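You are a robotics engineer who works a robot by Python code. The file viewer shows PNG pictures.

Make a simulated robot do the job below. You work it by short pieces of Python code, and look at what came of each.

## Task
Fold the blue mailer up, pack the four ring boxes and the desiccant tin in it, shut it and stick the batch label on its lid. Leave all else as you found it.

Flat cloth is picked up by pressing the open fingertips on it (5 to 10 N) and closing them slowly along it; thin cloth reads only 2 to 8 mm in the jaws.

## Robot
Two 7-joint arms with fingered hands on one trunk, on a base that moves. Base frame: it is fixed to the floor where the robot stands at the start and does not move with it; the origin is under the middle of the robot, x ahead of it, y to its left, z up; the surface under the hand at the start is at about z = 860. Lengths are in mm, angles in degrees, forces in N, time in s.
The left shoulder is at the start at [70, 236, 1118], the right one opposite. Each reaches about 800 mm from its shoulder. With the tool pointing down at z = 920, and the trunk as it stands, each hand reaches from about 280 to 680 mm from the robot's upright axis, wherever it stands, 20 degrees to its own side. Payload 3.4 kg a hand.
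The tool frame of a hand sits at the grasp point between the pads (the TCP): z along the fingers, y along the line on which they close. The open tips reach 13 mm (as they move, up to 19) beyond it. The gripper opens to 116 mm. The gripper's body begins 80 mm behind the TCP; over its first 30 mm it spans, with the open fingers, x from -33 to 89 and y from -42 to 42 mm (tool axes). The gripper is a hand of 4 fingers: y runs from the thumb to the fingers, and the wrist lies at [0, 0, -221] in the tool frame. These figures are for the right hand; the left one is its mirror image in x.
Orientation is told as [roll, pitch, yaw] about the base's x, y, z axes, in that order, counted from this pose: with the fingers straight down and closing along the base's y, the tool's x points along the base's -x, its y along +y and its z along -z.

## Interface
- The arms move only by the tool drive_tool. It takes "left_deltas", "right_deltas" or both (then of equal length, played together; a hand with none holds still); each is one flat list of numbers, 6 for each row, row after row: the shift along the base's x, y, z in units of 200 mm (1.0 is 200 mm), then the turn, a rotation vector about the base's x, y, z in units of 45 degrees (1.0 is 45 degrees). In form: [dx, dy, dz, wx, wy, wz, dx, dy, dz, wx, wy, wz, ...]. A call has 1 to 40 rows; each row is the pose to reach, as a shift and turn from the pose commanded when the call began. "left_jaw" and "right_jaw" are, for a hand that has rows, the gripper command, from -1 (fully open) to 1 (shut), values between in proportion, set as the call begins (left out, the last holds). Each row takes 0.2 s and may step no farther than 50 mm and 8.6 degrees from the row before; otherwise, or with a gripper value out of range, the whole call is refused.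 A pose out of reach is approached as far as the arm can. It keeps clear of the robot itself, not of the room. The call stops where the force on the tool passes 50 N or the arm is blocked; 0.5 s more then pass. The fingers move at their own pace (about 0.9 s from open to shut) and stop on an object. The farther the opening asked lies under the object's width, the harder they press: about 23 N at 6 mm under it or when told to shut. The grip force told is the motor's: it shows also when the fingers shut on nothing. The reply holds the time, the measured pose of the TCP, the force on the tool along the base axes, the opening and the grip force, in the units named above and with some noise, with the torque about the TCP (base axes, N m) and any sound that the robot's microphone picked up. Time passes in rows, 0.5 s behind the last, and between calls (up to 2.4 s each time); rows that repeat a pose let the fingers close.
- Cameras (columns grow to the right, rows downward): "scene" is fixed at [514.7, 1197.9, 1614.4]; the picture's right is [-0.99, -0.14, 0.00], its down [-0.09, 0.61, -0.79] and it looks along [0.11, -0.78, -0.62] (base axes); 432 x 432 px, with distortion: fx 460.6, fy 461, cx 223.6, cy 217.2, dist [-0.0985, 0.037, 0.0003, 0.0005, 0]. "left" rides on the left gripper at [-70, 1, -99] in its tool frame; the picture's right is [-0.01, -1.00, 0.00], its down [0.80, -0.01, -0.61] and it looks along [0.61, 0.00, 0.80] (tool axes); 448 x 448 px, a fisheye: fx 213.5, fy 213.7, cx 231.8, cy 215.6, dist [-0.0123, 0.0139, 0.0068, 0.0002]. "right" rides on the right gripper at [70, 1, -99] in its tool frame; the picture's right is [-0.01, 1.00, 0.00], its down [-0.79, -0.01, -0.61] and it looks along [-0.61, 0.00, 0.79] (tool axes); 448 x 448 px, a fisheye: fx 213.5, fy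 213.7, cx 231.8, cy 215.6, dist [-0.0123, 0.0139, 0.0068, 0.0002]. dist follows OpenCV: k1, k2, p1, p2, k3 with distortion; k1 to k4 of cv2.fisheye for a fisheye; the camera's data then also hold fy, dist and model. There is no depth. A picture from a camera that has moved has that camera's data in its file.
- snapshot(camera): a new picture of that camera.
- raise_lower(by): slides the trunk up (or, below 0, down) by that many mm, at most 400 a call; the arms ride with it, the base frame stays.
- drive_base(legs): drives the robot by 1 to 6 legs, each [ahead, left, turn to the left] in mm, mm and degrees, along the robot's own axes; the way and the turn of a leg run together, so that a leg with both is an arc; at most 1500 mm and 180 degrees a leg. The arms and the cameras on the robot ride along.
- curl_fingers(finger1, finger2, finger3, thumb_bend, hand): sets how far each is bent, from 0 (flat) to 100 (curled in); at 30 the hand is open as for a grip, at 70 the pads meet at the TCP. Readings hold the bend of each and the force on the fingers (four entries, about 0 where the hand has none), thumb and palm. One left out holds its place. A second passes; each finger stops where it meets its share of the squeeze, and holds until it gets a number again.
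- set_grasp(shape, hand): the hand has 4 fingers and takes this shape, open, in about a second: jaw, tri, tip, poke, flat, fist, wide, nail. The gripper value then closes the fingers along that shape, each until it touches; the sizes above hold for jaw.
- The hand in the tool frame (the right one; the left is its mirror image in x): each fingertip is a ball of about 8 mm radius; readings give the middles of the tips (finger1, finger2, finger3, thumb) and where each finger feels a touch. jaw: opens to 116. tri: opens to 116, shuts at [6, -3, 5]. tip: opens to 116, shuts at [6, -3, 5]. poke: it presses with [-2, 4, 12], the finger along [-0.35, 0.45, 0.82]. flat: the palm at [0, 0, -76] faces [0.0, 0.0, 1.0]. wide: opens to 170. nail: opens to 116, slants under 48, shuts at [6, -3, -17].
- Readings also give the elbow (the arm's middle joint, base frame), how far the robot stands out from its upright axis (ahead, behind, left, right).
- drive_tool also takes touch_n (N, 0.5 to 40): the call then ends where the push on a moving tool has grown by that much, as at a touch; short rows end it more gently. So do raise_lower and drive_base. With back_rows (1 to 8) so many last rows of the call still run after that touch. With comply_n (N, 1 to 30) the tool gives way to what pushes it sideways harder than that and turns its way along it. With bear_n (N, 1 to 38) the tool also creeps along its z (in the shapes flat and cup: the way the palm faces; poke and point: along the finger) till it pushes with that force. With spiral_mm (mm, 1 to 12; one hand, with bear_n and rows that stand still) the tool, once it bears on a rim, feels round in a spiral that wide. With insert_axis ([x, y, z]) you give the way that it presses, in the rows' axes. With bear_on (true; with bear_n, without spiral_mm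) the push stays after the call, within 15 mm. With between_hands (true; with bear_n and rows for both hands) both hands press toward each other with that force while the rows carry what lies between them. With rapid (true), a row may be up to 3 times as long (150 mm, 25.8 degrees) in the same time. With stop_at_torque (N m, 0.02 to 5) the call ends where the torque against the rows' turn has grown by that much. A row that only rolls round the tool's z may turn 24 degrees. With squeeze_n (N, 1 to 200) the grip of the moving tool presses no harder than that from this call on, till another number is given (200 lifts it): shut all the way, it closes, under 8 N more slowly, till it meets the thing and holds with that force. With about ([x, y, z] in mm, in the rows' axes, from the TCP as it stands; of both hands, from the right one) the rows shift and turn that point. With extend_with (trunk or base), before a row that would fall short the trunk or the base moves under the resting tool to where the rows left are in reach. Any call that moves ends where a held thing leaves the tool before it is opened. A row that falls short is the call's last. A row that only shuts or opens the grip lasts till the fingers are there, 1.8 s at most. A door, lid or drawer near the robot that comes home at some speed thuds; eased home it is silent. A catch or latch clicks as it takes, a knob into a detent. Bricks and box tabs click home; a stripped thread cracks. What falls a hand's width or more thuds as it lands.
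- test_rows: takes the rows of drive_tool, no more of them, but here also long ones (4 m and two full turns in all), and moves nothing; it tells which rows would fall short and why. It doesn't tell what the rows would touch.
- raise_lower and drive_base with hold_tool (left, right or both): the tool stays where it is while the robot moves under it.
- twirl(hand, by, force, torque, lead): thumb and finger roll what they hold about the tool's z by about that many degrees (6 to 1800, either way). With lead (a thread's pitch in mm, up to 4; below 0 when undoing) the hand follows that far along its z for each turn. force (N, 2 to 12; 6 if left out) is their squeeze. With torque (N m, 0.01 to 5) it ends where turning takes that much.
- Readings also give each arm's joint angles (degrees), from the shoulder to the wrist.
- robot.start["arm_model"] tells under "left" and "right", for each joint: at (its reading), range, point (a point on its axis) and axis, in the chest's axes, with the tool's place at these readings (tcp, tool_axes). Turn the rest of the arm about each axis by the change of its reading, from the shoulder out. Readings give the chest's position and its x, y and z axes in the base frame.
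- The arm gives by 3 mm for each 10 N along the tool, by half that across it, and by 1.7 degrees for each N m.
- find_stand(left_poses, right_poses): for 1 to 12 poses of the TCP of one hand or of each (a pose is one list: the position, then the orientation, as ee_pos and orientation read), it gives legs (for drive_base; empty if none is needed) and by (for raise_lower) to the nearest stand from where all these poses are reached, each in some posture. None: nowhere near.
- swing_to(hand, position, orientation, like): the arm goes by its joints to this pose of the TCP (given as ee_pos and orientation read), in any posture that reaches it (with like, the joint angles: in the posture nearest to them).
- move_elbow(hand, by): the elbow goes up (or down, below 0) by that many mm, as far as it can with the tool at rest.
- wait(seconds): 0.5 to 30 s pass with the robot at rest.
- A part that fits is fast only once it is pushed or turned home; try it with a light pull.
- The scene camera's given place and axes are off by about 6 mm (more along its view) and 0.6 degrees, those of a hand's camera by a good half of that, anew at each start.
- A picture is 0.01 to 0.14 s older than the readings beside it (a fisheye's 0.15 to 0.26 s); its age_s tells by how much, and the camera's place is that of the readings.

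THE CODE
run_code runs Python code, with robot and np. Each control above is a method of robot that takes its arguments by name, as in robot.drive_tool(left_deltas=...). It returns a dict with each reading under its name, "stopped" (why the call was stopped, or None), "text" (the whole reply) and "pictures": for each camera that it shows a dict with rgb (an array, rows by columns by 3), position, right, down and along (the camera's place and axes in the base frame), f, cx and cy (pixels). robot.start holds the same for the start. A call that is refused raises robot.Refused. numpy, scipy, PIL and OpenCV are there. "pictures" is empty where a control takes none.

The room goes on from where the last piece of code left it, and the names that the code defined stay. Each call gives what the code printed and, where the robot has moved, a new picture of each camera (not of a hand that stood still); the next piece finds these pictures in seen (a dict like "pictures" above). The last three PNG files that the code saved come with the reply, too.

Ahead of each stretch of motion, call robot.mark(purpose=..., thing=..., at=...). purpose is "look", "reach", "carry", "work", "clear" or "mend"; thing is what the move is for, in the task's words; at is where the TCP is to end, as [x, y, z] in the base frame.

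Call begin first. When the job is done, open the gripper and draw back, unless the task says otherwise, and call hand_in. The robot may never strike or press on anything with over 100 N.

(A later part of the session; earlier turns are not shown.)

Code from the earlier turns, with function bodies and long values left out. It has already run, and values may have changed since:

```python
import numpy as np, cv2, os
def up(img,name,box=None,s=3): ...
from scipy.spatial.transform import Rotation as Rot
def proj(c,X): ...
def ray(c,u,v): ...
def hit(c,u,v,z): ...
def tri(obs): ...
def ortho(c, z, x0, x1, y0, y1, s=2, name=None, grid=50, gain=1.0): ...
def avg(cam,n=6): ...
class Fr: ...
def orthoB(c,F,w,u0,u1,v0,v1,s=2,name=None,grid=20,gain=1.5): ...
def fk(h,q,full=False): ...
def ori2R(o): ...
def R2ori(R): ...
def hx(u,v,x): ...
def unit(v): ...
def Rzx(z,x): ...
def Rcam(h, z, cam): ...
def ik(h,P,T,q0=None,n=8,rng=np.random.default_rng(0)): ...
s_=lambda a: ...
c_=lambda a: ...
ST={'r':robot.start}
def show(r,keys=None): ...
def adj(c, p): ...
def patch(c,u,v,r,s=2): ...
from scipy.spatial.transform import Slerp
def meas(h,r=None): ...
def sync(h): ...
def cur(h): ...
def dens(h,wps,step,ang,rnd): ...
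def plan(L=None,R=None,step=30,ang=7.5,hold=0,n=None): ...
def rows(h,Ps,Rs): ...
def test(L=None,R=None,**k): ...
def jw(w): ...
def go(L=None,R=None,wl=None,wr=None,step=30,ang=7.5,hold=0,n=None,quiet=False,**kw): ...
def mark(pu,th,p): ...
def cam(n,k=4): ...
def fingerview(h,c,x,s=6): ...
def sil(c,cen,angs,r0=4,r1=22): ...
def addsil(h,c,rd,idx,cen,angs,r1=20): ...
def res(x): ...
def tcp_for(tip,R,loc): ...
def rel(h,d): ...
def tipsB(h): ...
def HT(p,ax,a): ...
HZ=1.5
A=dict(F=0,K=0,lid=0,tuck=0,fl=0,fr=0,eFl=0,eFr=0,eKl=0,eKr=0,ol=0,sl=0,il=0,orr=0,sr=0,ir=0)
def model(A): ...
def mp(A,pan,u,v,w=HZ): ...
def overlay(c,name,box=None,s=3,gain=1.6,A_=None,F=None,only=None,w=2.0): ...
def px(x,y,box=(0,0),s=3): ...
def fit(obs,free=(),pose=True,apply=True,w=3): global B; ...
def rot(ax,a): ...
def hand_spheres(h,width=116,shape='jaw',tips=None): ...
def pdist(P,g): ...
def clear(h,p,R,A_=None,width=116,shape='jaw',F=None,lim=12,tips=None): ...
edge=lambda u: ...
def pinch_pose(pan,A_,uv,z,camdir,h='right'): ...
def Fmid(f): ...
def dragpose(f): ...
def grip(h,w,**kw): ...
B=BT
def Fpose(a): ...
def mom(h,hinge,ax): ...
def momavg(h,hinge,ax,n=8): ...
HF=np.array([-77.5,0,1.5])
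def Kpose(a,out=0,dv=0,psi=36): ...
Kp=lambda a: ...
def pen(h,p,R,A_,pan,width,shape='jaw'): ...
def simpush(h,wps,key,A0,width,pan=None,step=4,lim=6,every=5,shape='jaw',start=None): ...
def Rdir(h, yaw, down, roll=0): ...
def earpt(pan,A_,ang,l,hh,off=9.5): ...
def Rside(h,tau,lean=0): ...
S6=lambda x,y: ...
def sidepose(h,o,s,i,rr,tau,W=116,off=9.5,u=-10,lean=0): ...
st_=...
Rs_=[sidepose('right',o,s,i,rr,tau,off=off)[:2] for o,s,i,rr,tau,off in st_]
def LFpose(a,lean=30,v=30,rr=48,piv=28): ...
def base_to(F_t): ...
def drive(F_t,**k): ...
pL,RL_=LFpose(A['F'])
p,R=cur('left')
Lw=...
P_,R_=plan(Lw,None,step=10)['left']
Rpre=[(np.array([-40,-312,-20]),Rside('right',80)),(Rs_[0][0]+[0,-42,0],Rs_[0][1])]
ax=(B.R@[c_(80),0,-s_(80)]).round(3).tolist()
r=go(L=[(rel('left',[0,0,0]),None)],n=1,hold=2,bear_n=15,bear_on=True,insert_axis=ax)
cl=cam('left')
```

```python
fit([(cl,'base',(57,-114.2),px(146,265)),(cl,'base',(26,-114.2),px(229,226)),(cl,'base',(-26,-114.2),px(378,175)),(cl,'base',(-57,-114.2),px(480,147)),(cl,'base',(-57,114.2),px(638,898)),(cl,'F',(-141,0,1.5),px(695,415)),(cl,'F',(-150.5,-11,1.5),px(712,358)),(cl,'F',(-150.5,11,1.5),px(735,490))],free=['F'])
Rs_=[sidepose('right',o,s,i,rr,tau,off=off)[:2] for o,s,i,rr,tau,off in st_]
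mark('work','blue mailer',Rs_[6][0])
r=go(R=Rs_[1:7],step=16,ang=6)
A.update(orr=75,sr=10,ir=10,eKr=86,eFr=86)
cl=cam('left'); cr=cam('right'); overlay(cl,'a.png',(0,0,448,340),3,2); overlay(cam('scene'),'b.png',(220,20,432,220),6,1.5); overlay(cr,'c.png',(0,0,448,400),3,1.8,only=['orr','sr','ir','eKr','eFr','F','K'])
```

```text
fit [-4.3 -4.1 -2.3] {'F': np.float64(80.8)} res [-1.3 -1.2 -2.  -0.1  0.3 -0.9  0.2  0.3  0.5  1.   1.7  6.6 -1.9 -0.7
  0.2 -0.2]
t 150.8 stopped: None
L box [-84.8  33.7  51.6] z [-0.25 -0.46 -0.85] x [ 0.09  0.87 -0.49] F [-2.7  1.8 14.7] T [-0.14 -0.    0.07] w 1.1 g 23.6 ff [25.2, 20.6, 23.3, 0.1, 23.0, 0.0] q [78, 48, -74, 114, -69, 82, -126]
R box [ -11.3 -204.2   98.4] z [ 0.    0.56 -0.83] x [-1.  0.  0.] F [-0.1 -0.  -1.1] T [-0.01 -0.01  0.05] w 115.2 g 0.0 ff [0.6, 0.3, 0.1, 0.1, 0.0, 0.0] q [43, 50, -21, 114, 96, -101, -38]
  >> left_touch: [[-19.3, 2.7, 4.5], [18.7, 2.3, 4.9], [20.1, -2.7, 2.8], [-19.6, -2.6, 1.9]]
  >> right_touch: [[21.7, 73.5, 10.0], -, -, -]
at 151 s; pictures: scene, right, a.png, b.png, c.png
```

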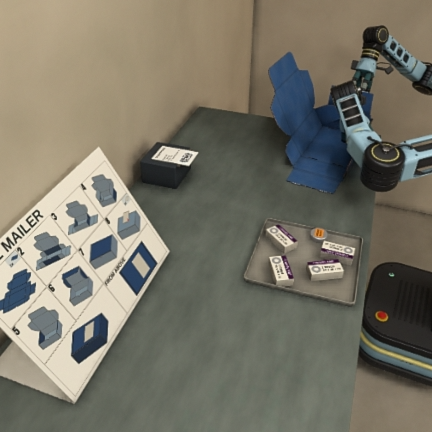

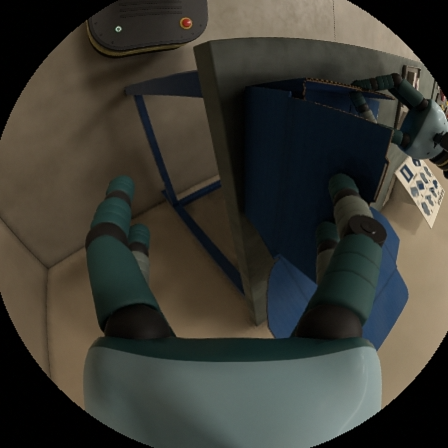

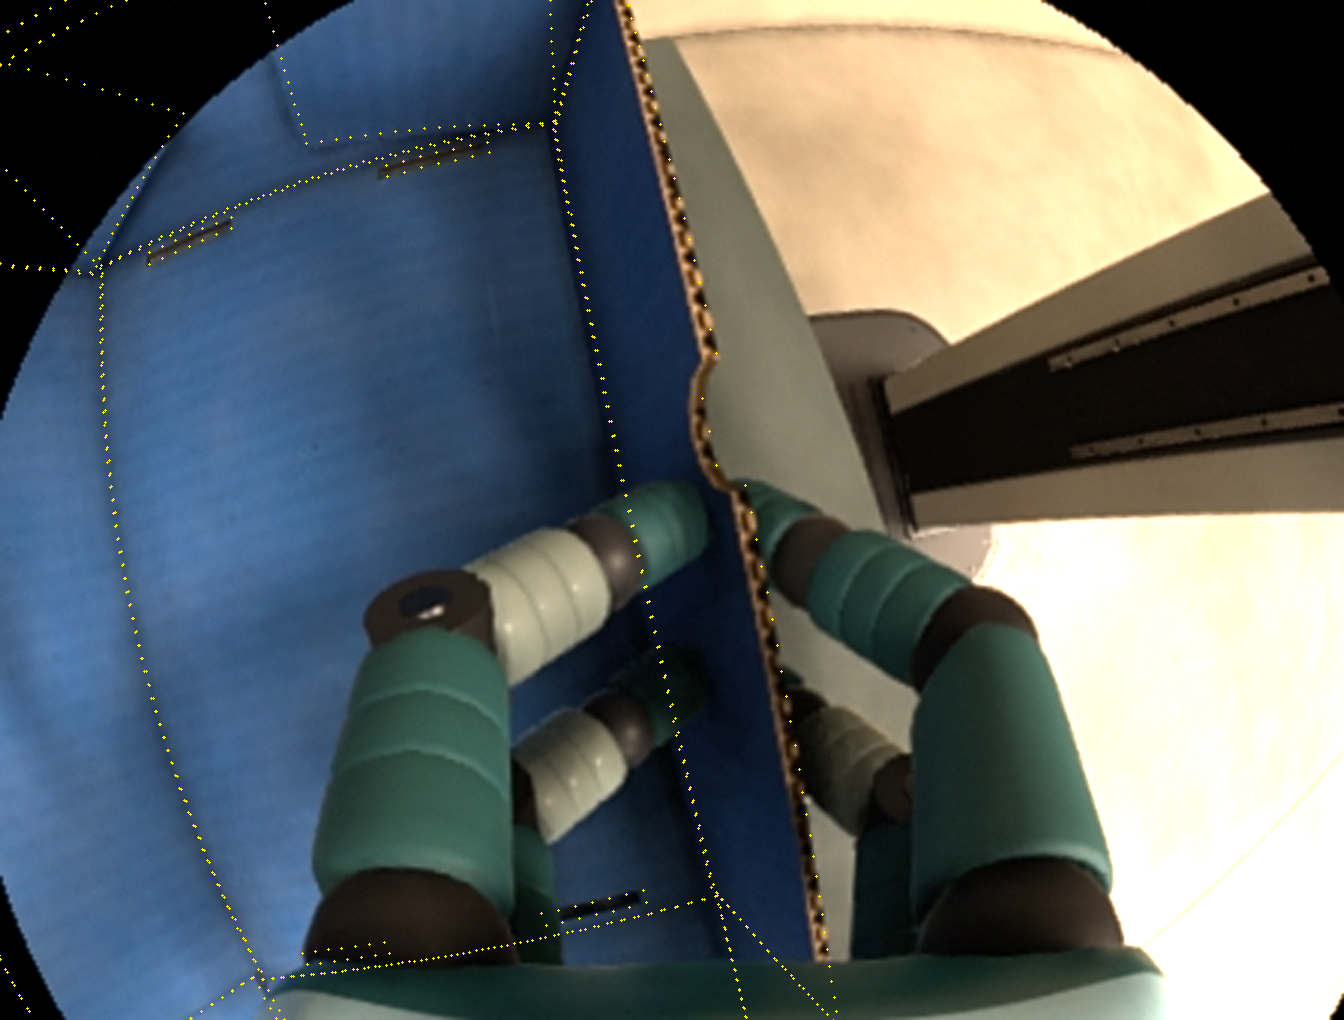

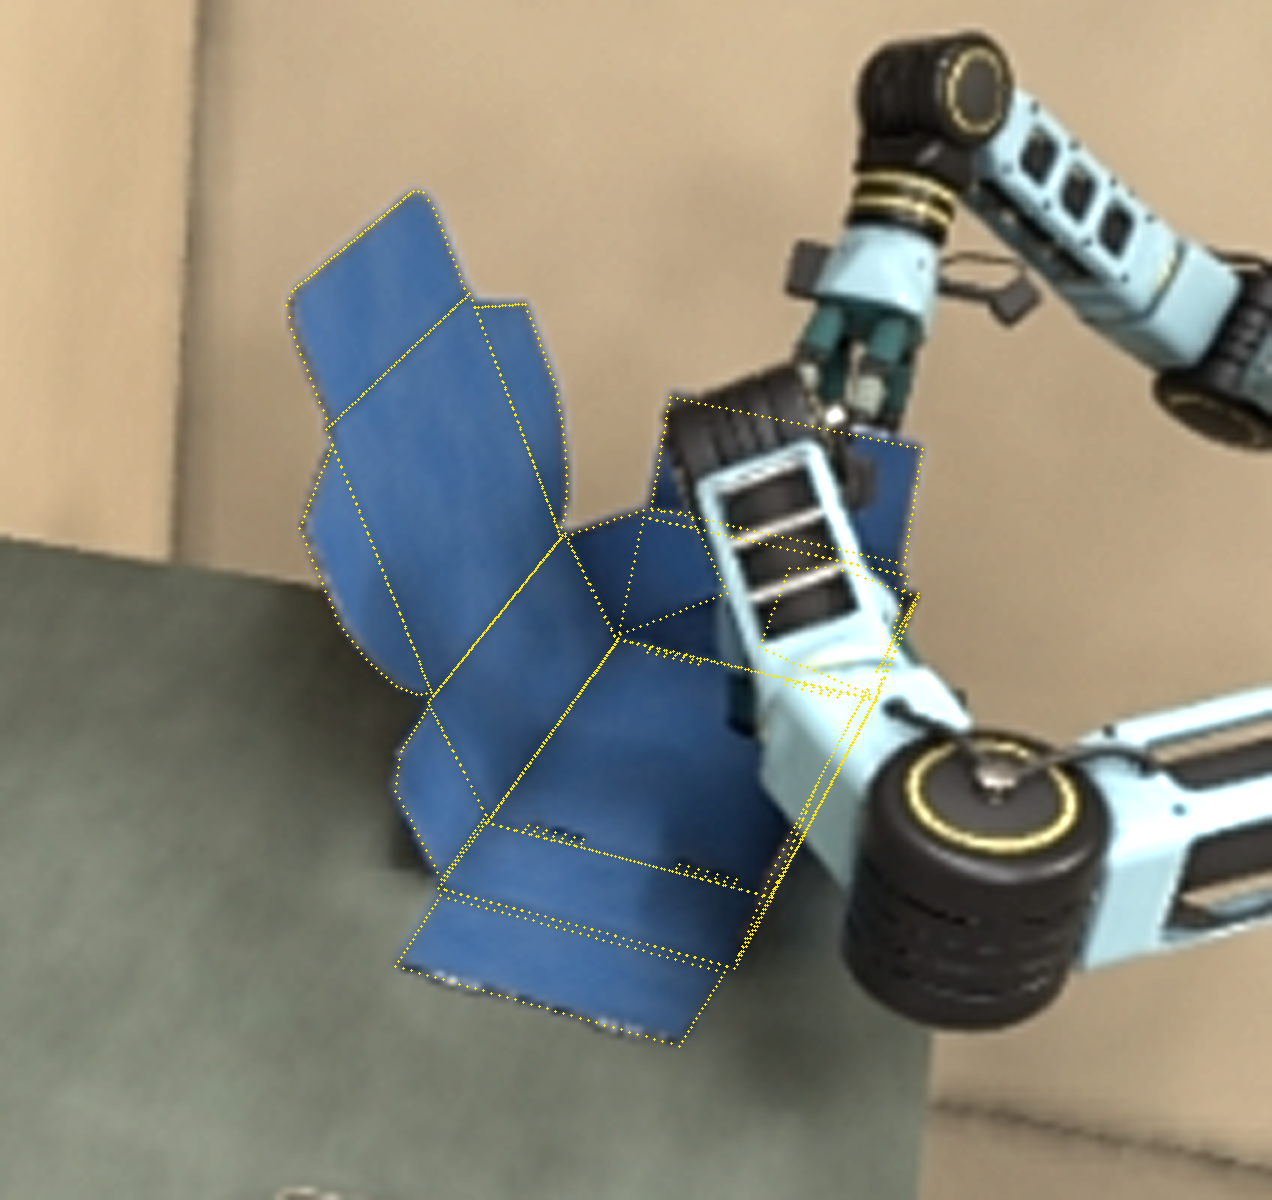

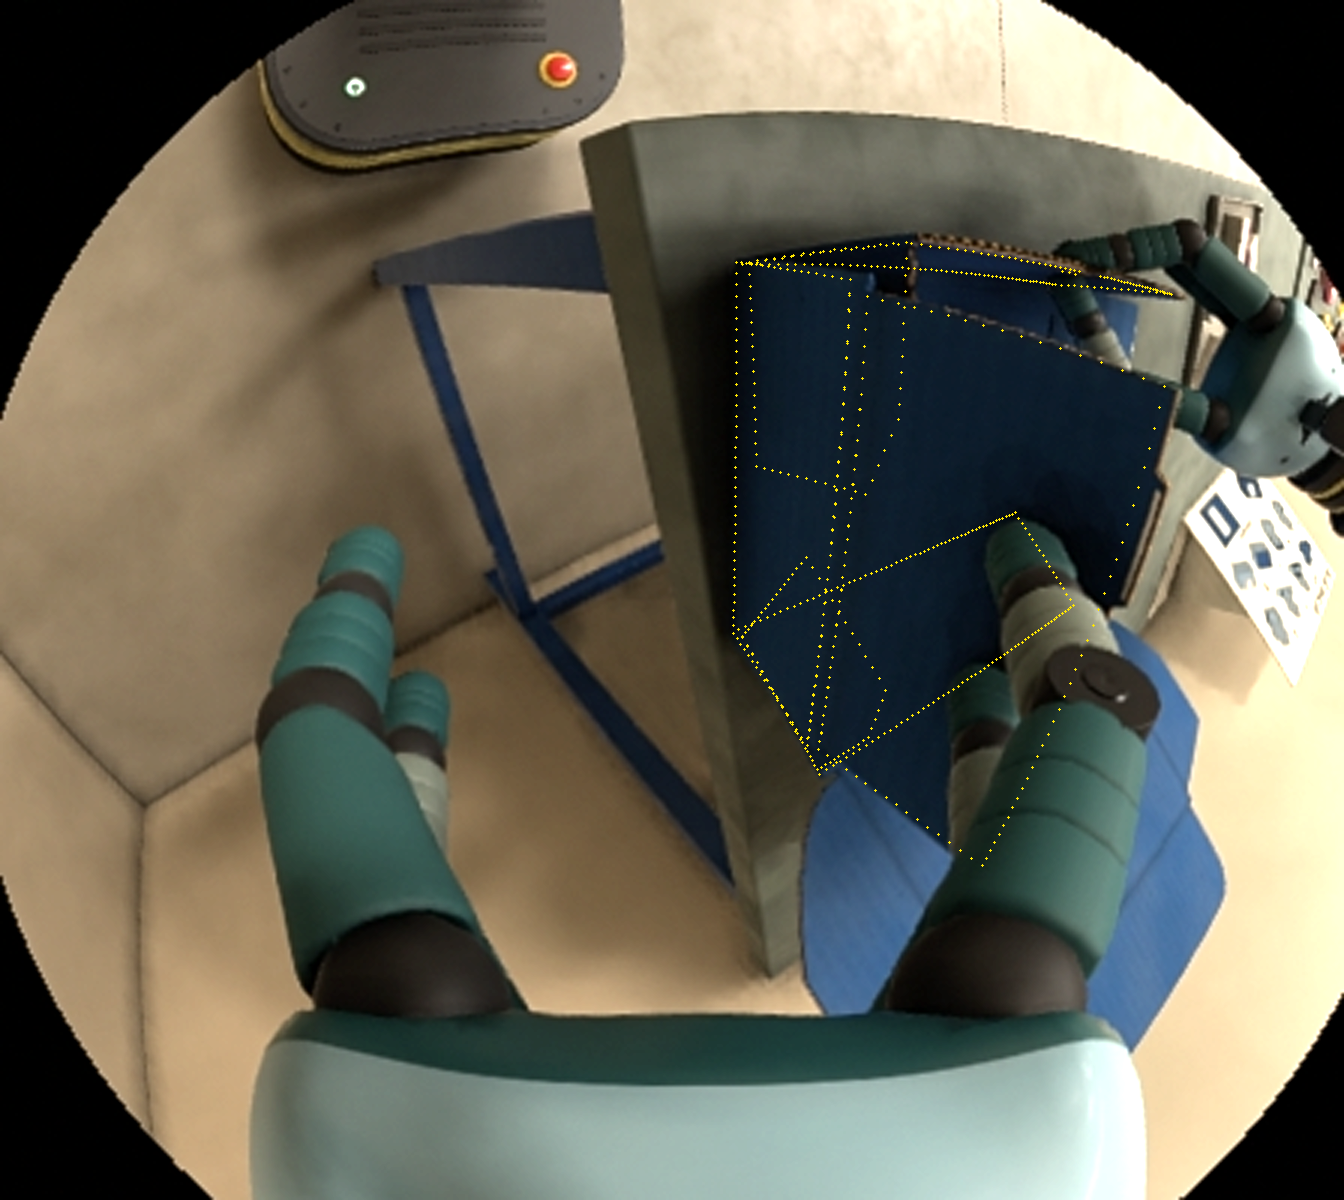

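```python
def about(h,pt,ax,a):
    p,R=cur(h); Q=rot(ax,a); return (np.array(pt)+Q@(p-pt),Q@R)
Lw=[about('left',HF,[0,1,0],a) for a in (3,6,9.5)]
ax=(B.R@[0,0,-1]).round(3).tolist()
r=go(L=Lw,ang=3.3,bear_n=15,bear_on=True,insert_axis=ax,quiet=True)
A['F']=89
mark('work','blue mailer',Rs_[9][0])
r=go(R=Rs_[7:10],step=10,ang=5)
A.update(orr=90,sr=30,ir=30,eKr=90,eFr=90)
cl=cam('left'); cr=cam('right'); overlay(cl,'a.png',(0,0,448,340),3,2); overlay(cam('scene'),'b.png',(220,20,432,220),6,1.5); overlay(cr,'c.png',(0,0,448,400),3,2.2,only=['orr','sr','ir','eKr','eFr','F','K'])
```

```text
off left 1.7 0.5
  off right 2.9 0.1
t 154.0 stopped: None
L box [-76.3  32.2  52.2] z [-0.39 -0.46 -0.8 ] x [ 0.    0.87 -0.5 ] F [-0.5 -0.6 14.7] T [-0.09 -0.05  0.14] w 1.0 g 23.1 ff [24.4, 22.1, 24.3, 0.0, 22.5, 0.0] q [77, 43, -74, 104, -62, 87, -128]
R box [ -11.7 -142.5  104.2] z [ 0.    0.28 -0.96] x [-1. -0. -0.] F [ 0.4 -0.8  1.7] T [0.12 0.01 0.03] w 115.8 g 0.1 ff [1.8, 0.2, 0.0, 0.0, 0.0, 0.0] q [69, 40, -48, 111, 90, -106, -22]
  >> left_touch: [[-19.1, 2.1, 5.8], [18.6, 2.5, 5.1], [19.1, -1.6, 2.9], [-19.3, -3.6, 2.0]]
  >> right_touch: [[20.3, 72.7, 11.1], -, -, -]
at 154 s; pictures: scene, right, left, a.png, b.png, c.png
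```

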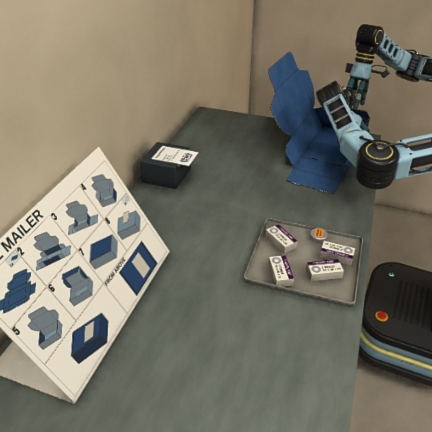

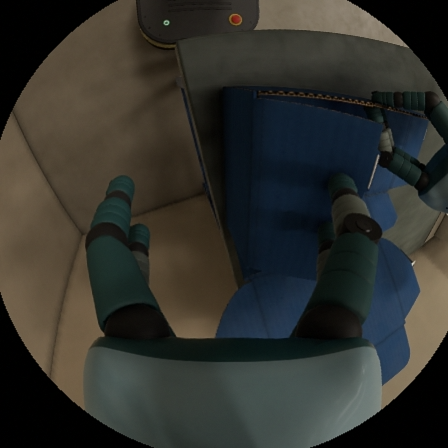

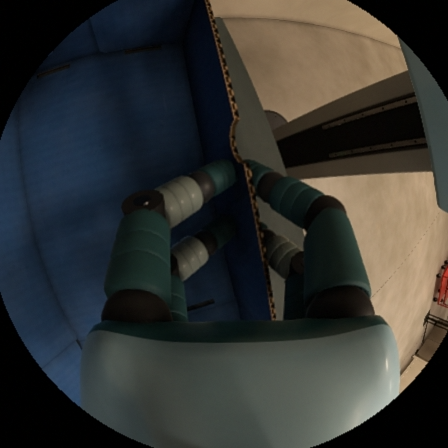

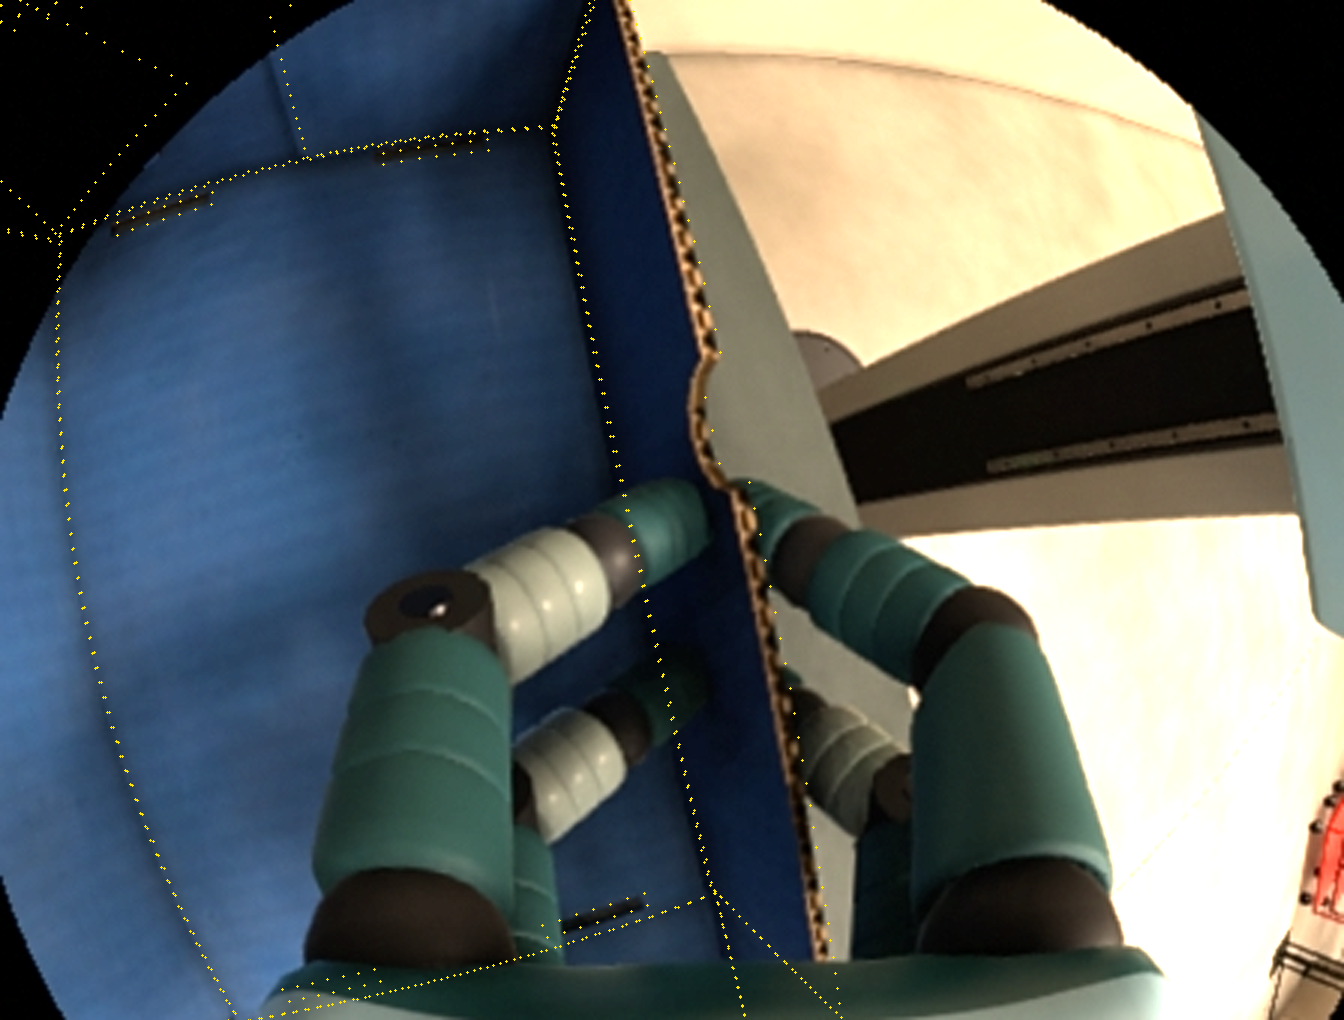

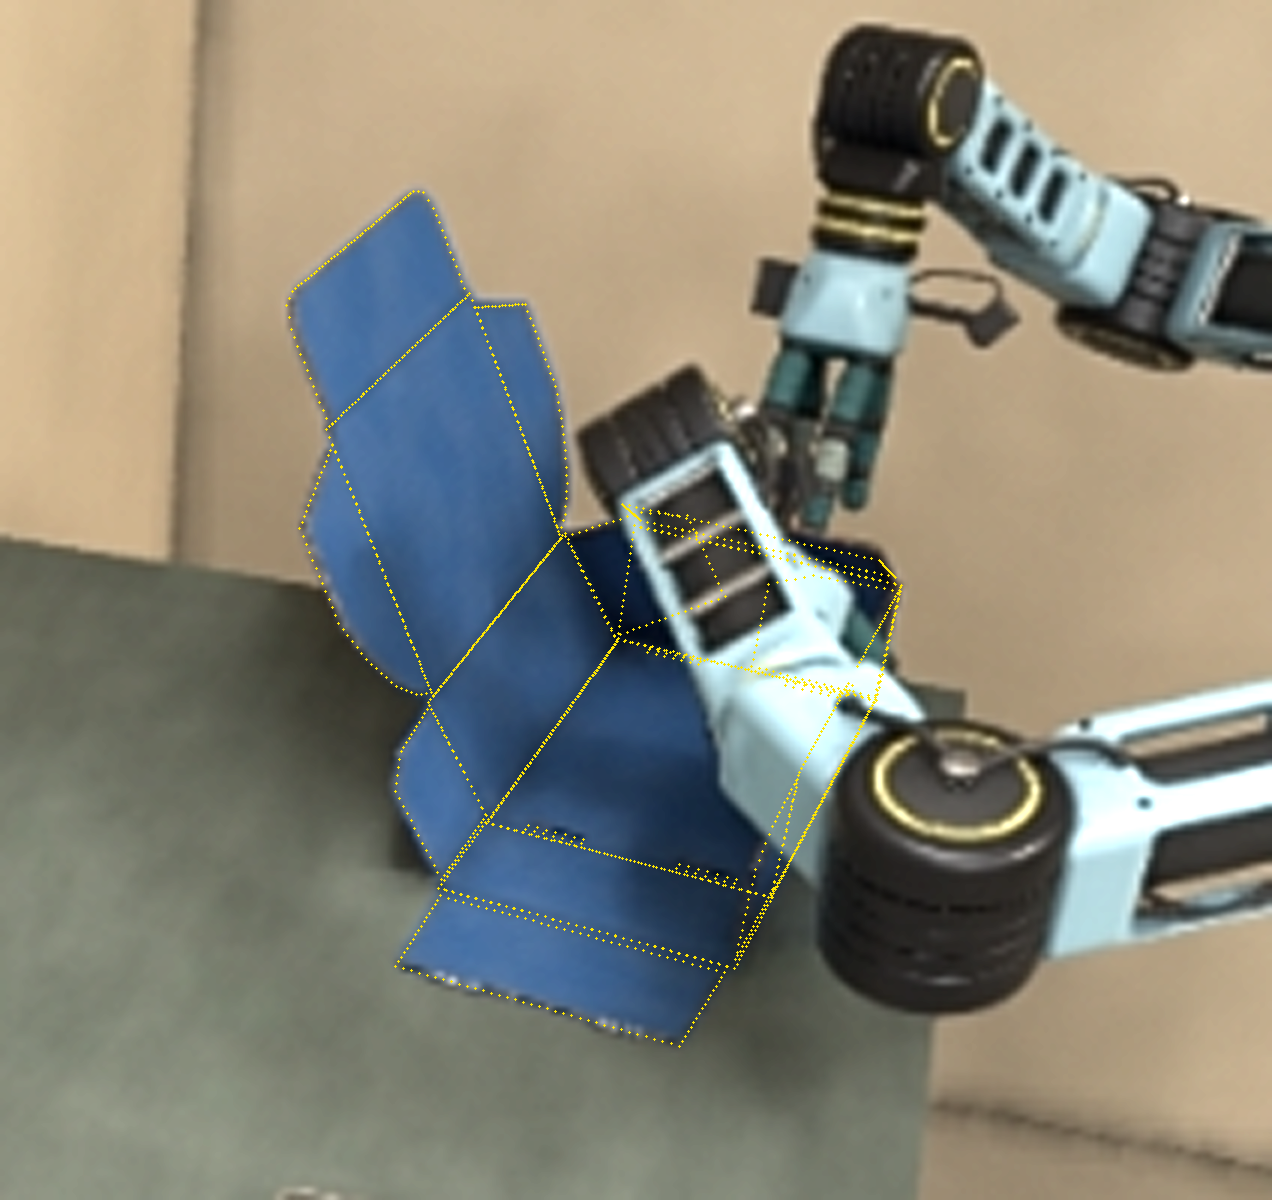

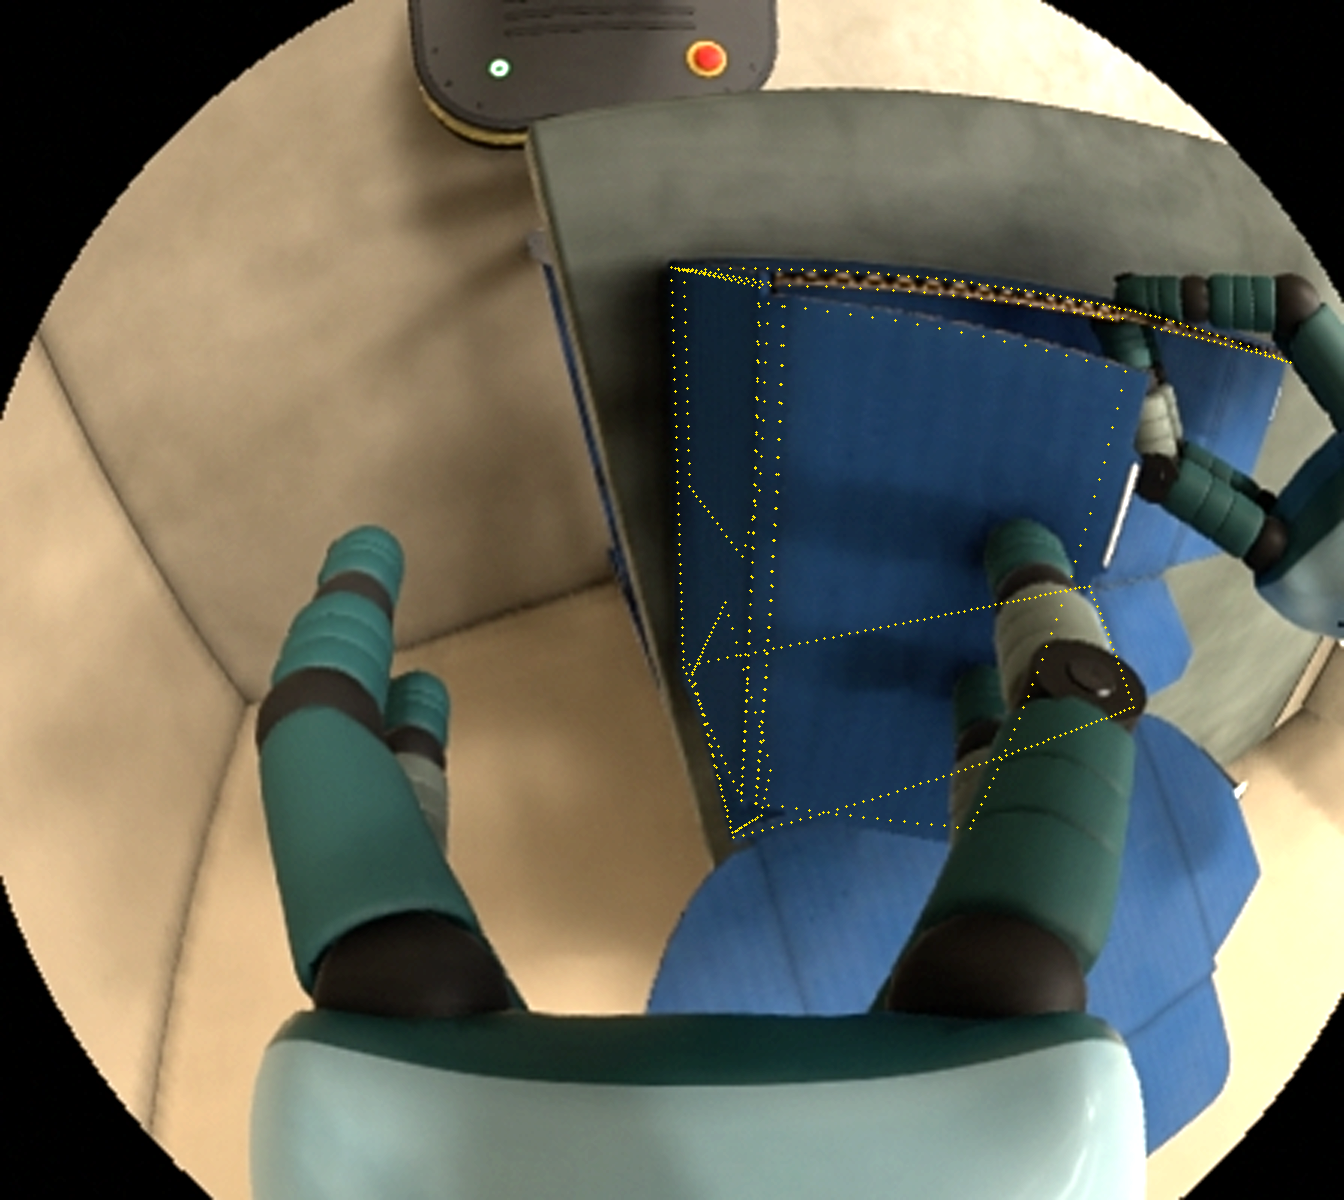

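```python
Rw=[sidepose('right',90,a,a,53,t)[:2] for a,t in ((33,14),(36,12))]
r=go(R=Rw,step=4,ang=5)
A.update(sr=36,ir=36)
cl=cam('left'); cr=cam('right'); overlay(cam('scene'),'b.png',(220,20,432,220),6,1.5); overlay(cr,'c.png',(150,60,448,340),4.5,2.6,only=[])
def LKpose(a,down=15,v=172,rr=38,yaw=0):
    a_=dict(A); a_['K']=a; a_['eKl']=0
    return pinch_pose('eKl',a_,(77.5+rr,v),[-s_(down),-c_(down),0],[1,0,0],'left')
for a in (56,75,90):
    a_=dict(A); a_['K']=a; q,Rq=LKpose(a); print(a,q.round(),(q-221*Rq[:,2]).round(),clear('left',q,Rq,a_,3),clear('left',q,Rq,a_,40))
```

```text
t 155.3 stopped: None
L box [-76.3  32.1  52.2] z [-0.39 -0.46 -0.8 ] x [ 0.    0.87 -0.5 ] F [-0.2  0.6 14.9] T [-0.05 -0.13  0.16] w 0.9 g 23.2 ff [25.8, 23.1, 25.0, 0.0, 24.2, 0.0] q [77, 43, -75, 104, -62, 87, -128]
R box [  -9.3 -135.8   97.2] z [ 0.    0.21 -0.98] x [-1. -0. -0.] F [-1.2 -1.9  3.2] T [ 0.22 -0.06  0.1 ] w 115.5 g 0.0 ff [1.0, 3.0, 0.0, 0.1, 0.0, 0.0] q [74, 40, -56, 110, 90, -105, -21]
  >> left_touch: [[-18.3, 2.7, 5.5], [19.0, 2.2, 4.8], [20.5, -1.9, 3.5], [-18.9, -3.1, 2.1]]
  >> right_touch: [[18.5, 68.3, 10.6], [-18.5, 70.1, 10.9], -, -]
56 [ 99. 177.  34.] [131. 390.  81.] [('eKl', 'tip3', -1.3), ('table', 'prox0', -8.1)] [('table', 'prox0', -12.0)]
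75 [ 88. 177.  39.] [102. 390.  95.] [('eKl', 'tip3', -1.3), ('ol', 'tip3', 11.9), ('table', 'prox0', 7.9)] [('table', 'tip0', 5.2)]
90 [ 78. 177.  41.] [ 78. 390.  98.] [('eKl', 'tip3', -1.3), ('ol', 'tip3', 10.1)] [('ol', 'tip3', 10.1)]
at 155 s; pictures: scene, right, b.png, c.png
```

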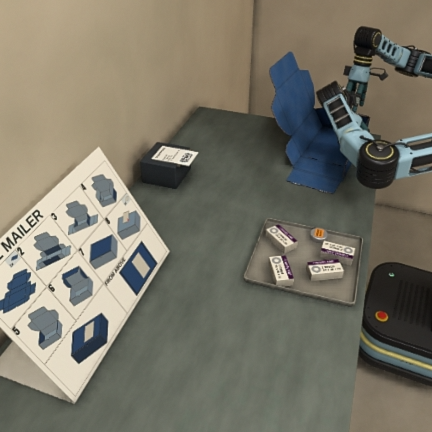

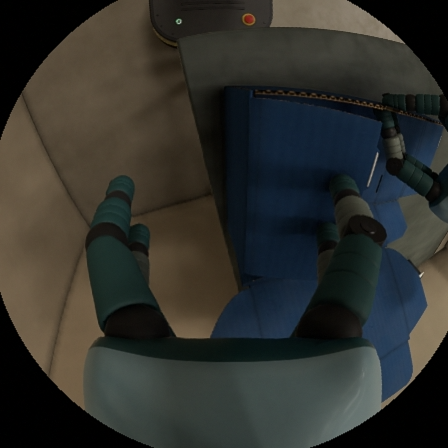

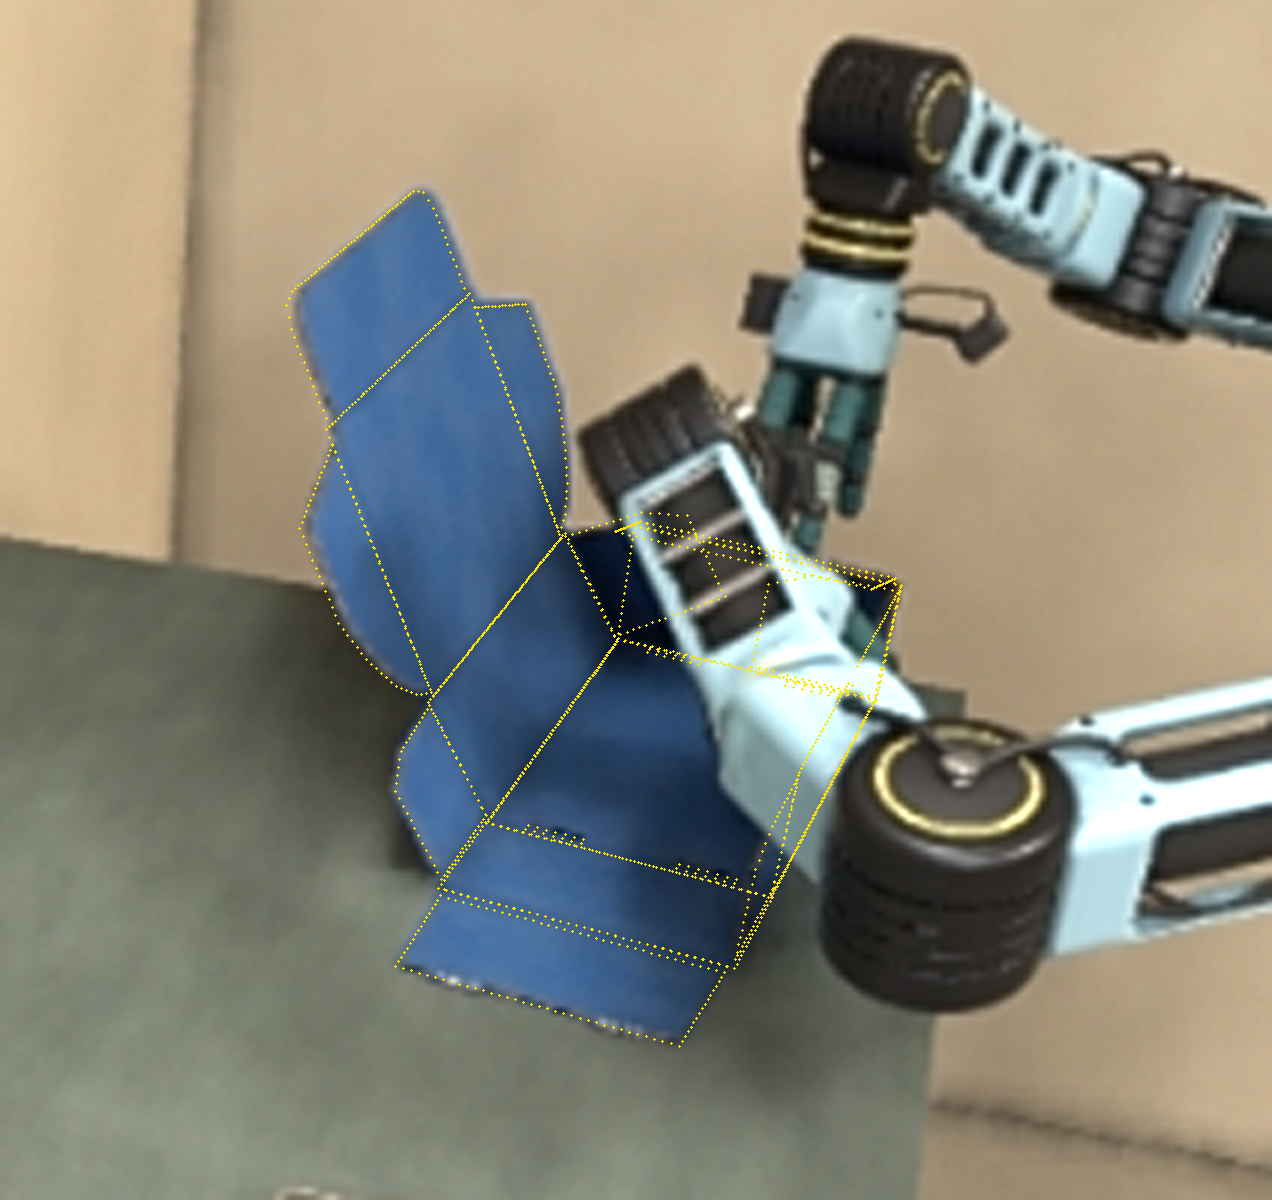

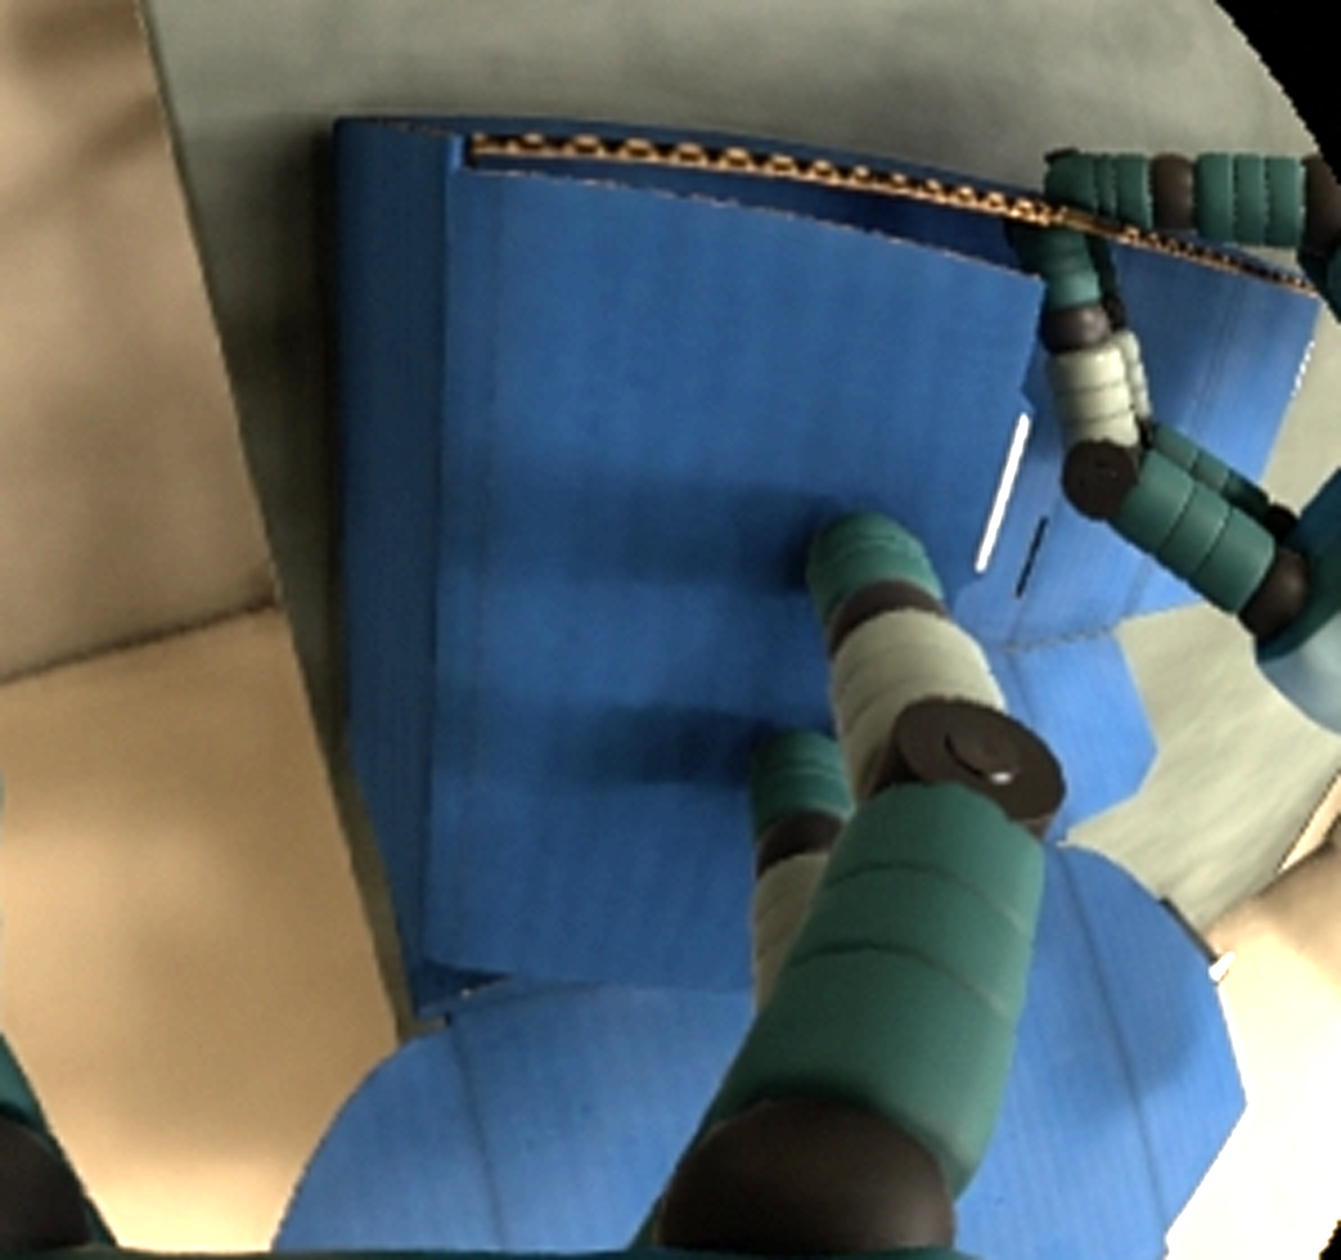

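```python
print(B.o,B.a,{k:round(float(v),1) for k,v in A.items()})
cs=cam('scene');cl=cam('left');cr=cam('right')
overlay(cs,'s.png',(200,40,380,200),5)
overlay(cl,'l.png',None,2);overlay(cr,'r.png',None,2)
```

```text
[ 317.93106479 -168.94290338  860.        ] -18.991945574350037 {'F': 89.0, 'K': 56.0, 'lid': 6.0, 'tuck': 0.0, 'fl': 0.0, 'fr': 1.4, 'eFl': 0.0, 'eFr': 90.0, 'eKl': 1.2, 'eKr': 90.0, 'ol': 0.0, 'sl': 0.0, 'il': 0.0, 'orr': 90.0, 'sr': 36.0, 'ir': 36.0}
at 155 s; pictures: s.png, l.png, r.png
```

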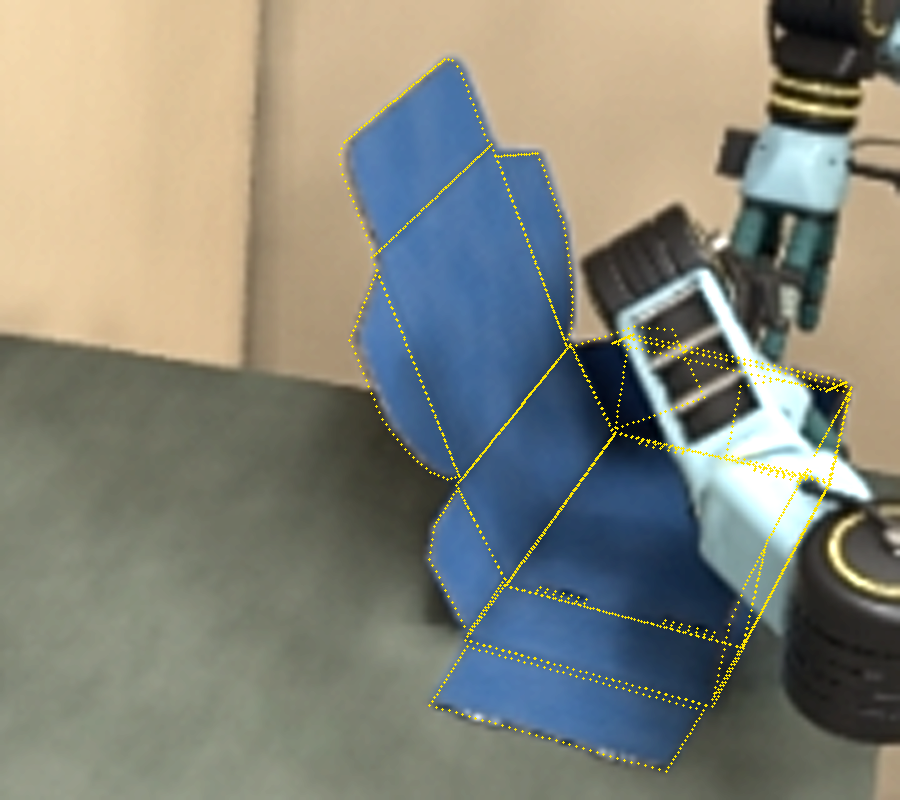

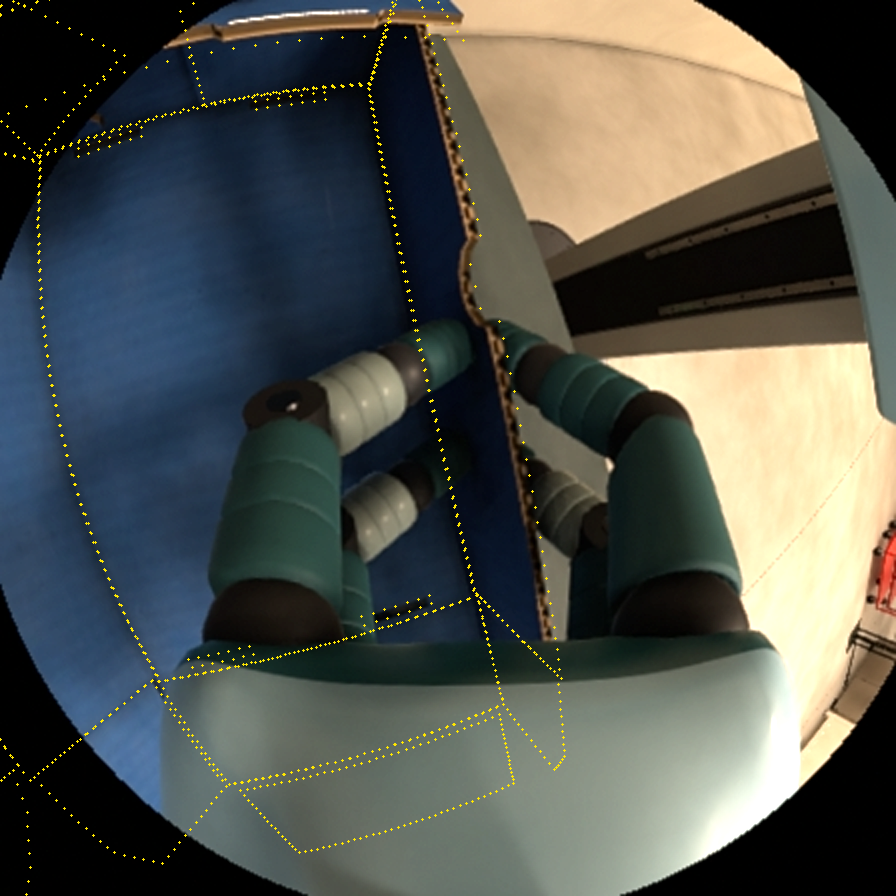

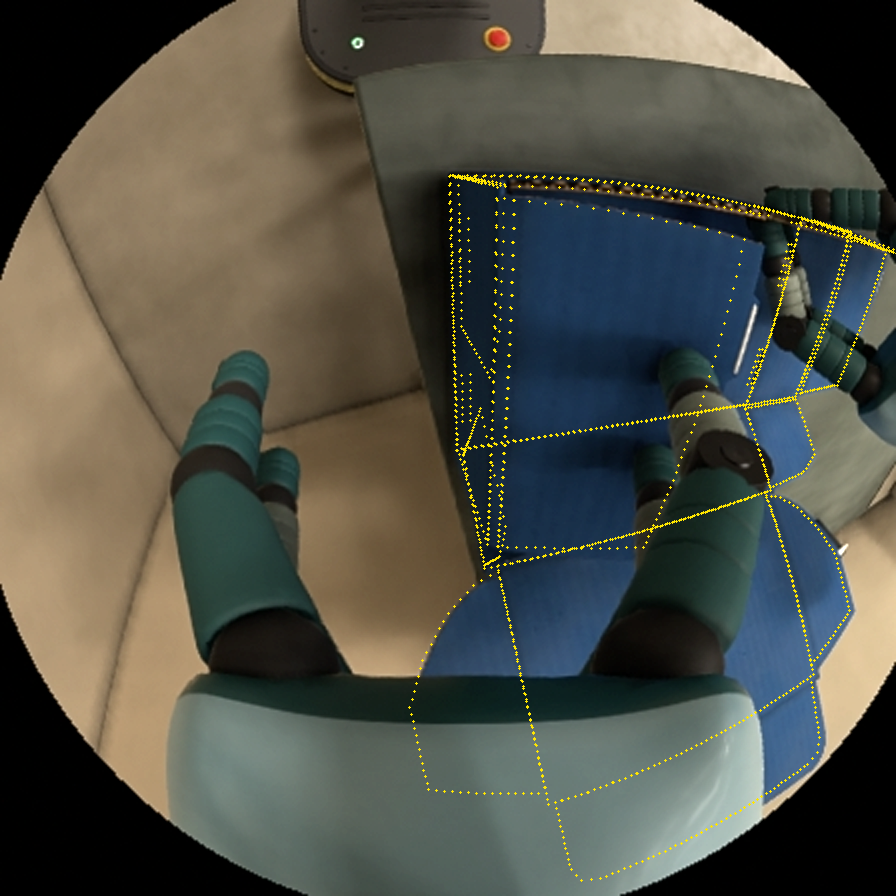

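```python
show(ST['r'])
print(tipsB('right'))
overlay(cr,'r.png',(210,70,448,300),4,2.2,only=[])
overlay(cl,'l.png',(0,0,260,130),4,3,only=[])
def LK2(a,down=15,v=135,rr=40,yaw=0):
    a_=dict(A); a_['K']=a; a_['eKl']=0
    p,R=pinch_pose('eKl',a_,(77.5+rr,v),[-s_(down),-c_(down),0],[1,0,0],'left')
    return p,R
for a in (70,75,80,89):
  for dn in (15,20):
    p,R=LK2(a,dn)
    a2=dict(A); a2['K']=a
    print(a,dn,p.round(),R[:,2].round(2),'open',clear('left',p,R,A,54),'| shut',clear('left',p,R,a2,3))
```

```text
t 155.3 stopped: None
L box [-76.3  32.1  52.2] z [-0.39 -0.46 -0.8 ] x [ 0.    0.87 -0.5 ] F [-0.2  0.6 14.9] T [-0.05 -0.13  0.16] w 0.9 g 23.2 ff [25.8, 23.1, 25.0, 0.0, 24.2, 0.0] q [77, 43, -75, 104, -62, 87, -128]
R box [  -9.3 -135.8   97.2] z [ 0.    0.21 -0.98] x [-1. -0. -0.] F [-1.2 -1.9  3.2] T [ 0.22 -0.06  0.1 ] w 115.5 g 0.0 ff [1.0, 3.0, 0.0, 0.1, 0.0, 0.0] q [74, 40, -56, 110, 90, -105, -21]
  >> left_touch: [[-18.3, 2.7, 5.5], [19.0, 2.2, 4.8], [20.5, -1.9, 3.5], [-18.9, -3.1, 2.1]]
  >> right_touch: [[18.5, 68.3, 10.6], [-18.5, 70.1, 10.9], -, -]
[[ -27.9  -70.4  107.3]
 [   9.2  -69.9  106.2]
 [  10.  -199.2   78.6]
 [ -27.1 -200.8   77.4]]
70 15 [ 92. 140.  40.] [-0.09 -0.97 -0.24] open [('eKl', 'tip1', 10.6), ('table', 'tip0', 1.9)] | shut [('K', 'tip2', 6.9), ('eKl', 'tip3', -0.5), ('table', 'prox0', 5.7)]
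70 20 [ 92. 140.  41.] [-0.12 -0.94 -0.32] open [('eKl', 'tip1', 10.7), ('table', 'tip0', 2.3)] | shut [('K', 'tip1', 5.6), ('eKl', 'tip3', -0.5), ('table', 'prox0', 9.2)]
75 15 [ 88. 140.  41.] [-0.07 -0.97 -0.25] open [('K', 'tip1', 9.8), ('eKl', 'tip1', 4.9), ('table', 'tip0', 5.4)] | shut [('K', 'tip2', 6.9), ('eKl', 'tip3', -0.5), ('table', 'prox0', 9.9)]
75 20 [ 88. 140.  42.] [-0.09 -0.94 -0.33] open [('K', 'tip1', 8.8), ('eKl', 'tip1', 5.0), ('table', 'tip0', 5.8)] | shut [('K', 'tip2', 5.6), ('eKl', 'tip3', -0.5)]
80 15 [ 85. 140.  42.] [-0.04 -0.97 -0.25] open [('K', 'tip1', 6.3), ('fl', 'tip1', 8.5), ('eKl', 'tip1', -1.0), ('table', 'tip0', 8.7)] | shut [('K', 'tip1', 6.9), ('eKl', 'tip3', -0.5)]
80 20 [ 85. 140.  43.] [-0.06 -0.94 -0.34] open [('K', 'tip1', 5.0), ('fl', 'tip1', 8.4), ('eKl', 'tip1', -0.8), ('table', 'tip0', 9.2)] | shut [('K', 'tip2', 5.6), ('eKl', 'tip3', -0.5)]
89 15 [ 78. 140.  43.] [-0.   -0.97 -0.26] open [('K', 'tip1', 4.6), ('fl', 'tip1', 5.9), ('eKl', 'tip1', -7.5)] | shut [('K', 'tip1', 6.9), ('eKl', 'tip3', -0.5)]
89 20 [ 78. 140.  43.] [-0.01 -0.94 -0.34] open [('K', 'tip1', 3.0), ('lid', 'tip1', 11.2), ('fl', 'tip1', 5.1), ('eKl', 'tip1', -7.6)] | shut [('K', 'tip2', 5.6), ('eKl', 'tip3', -0.5)]
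at 155 s; pictures: r.png, l.png
```

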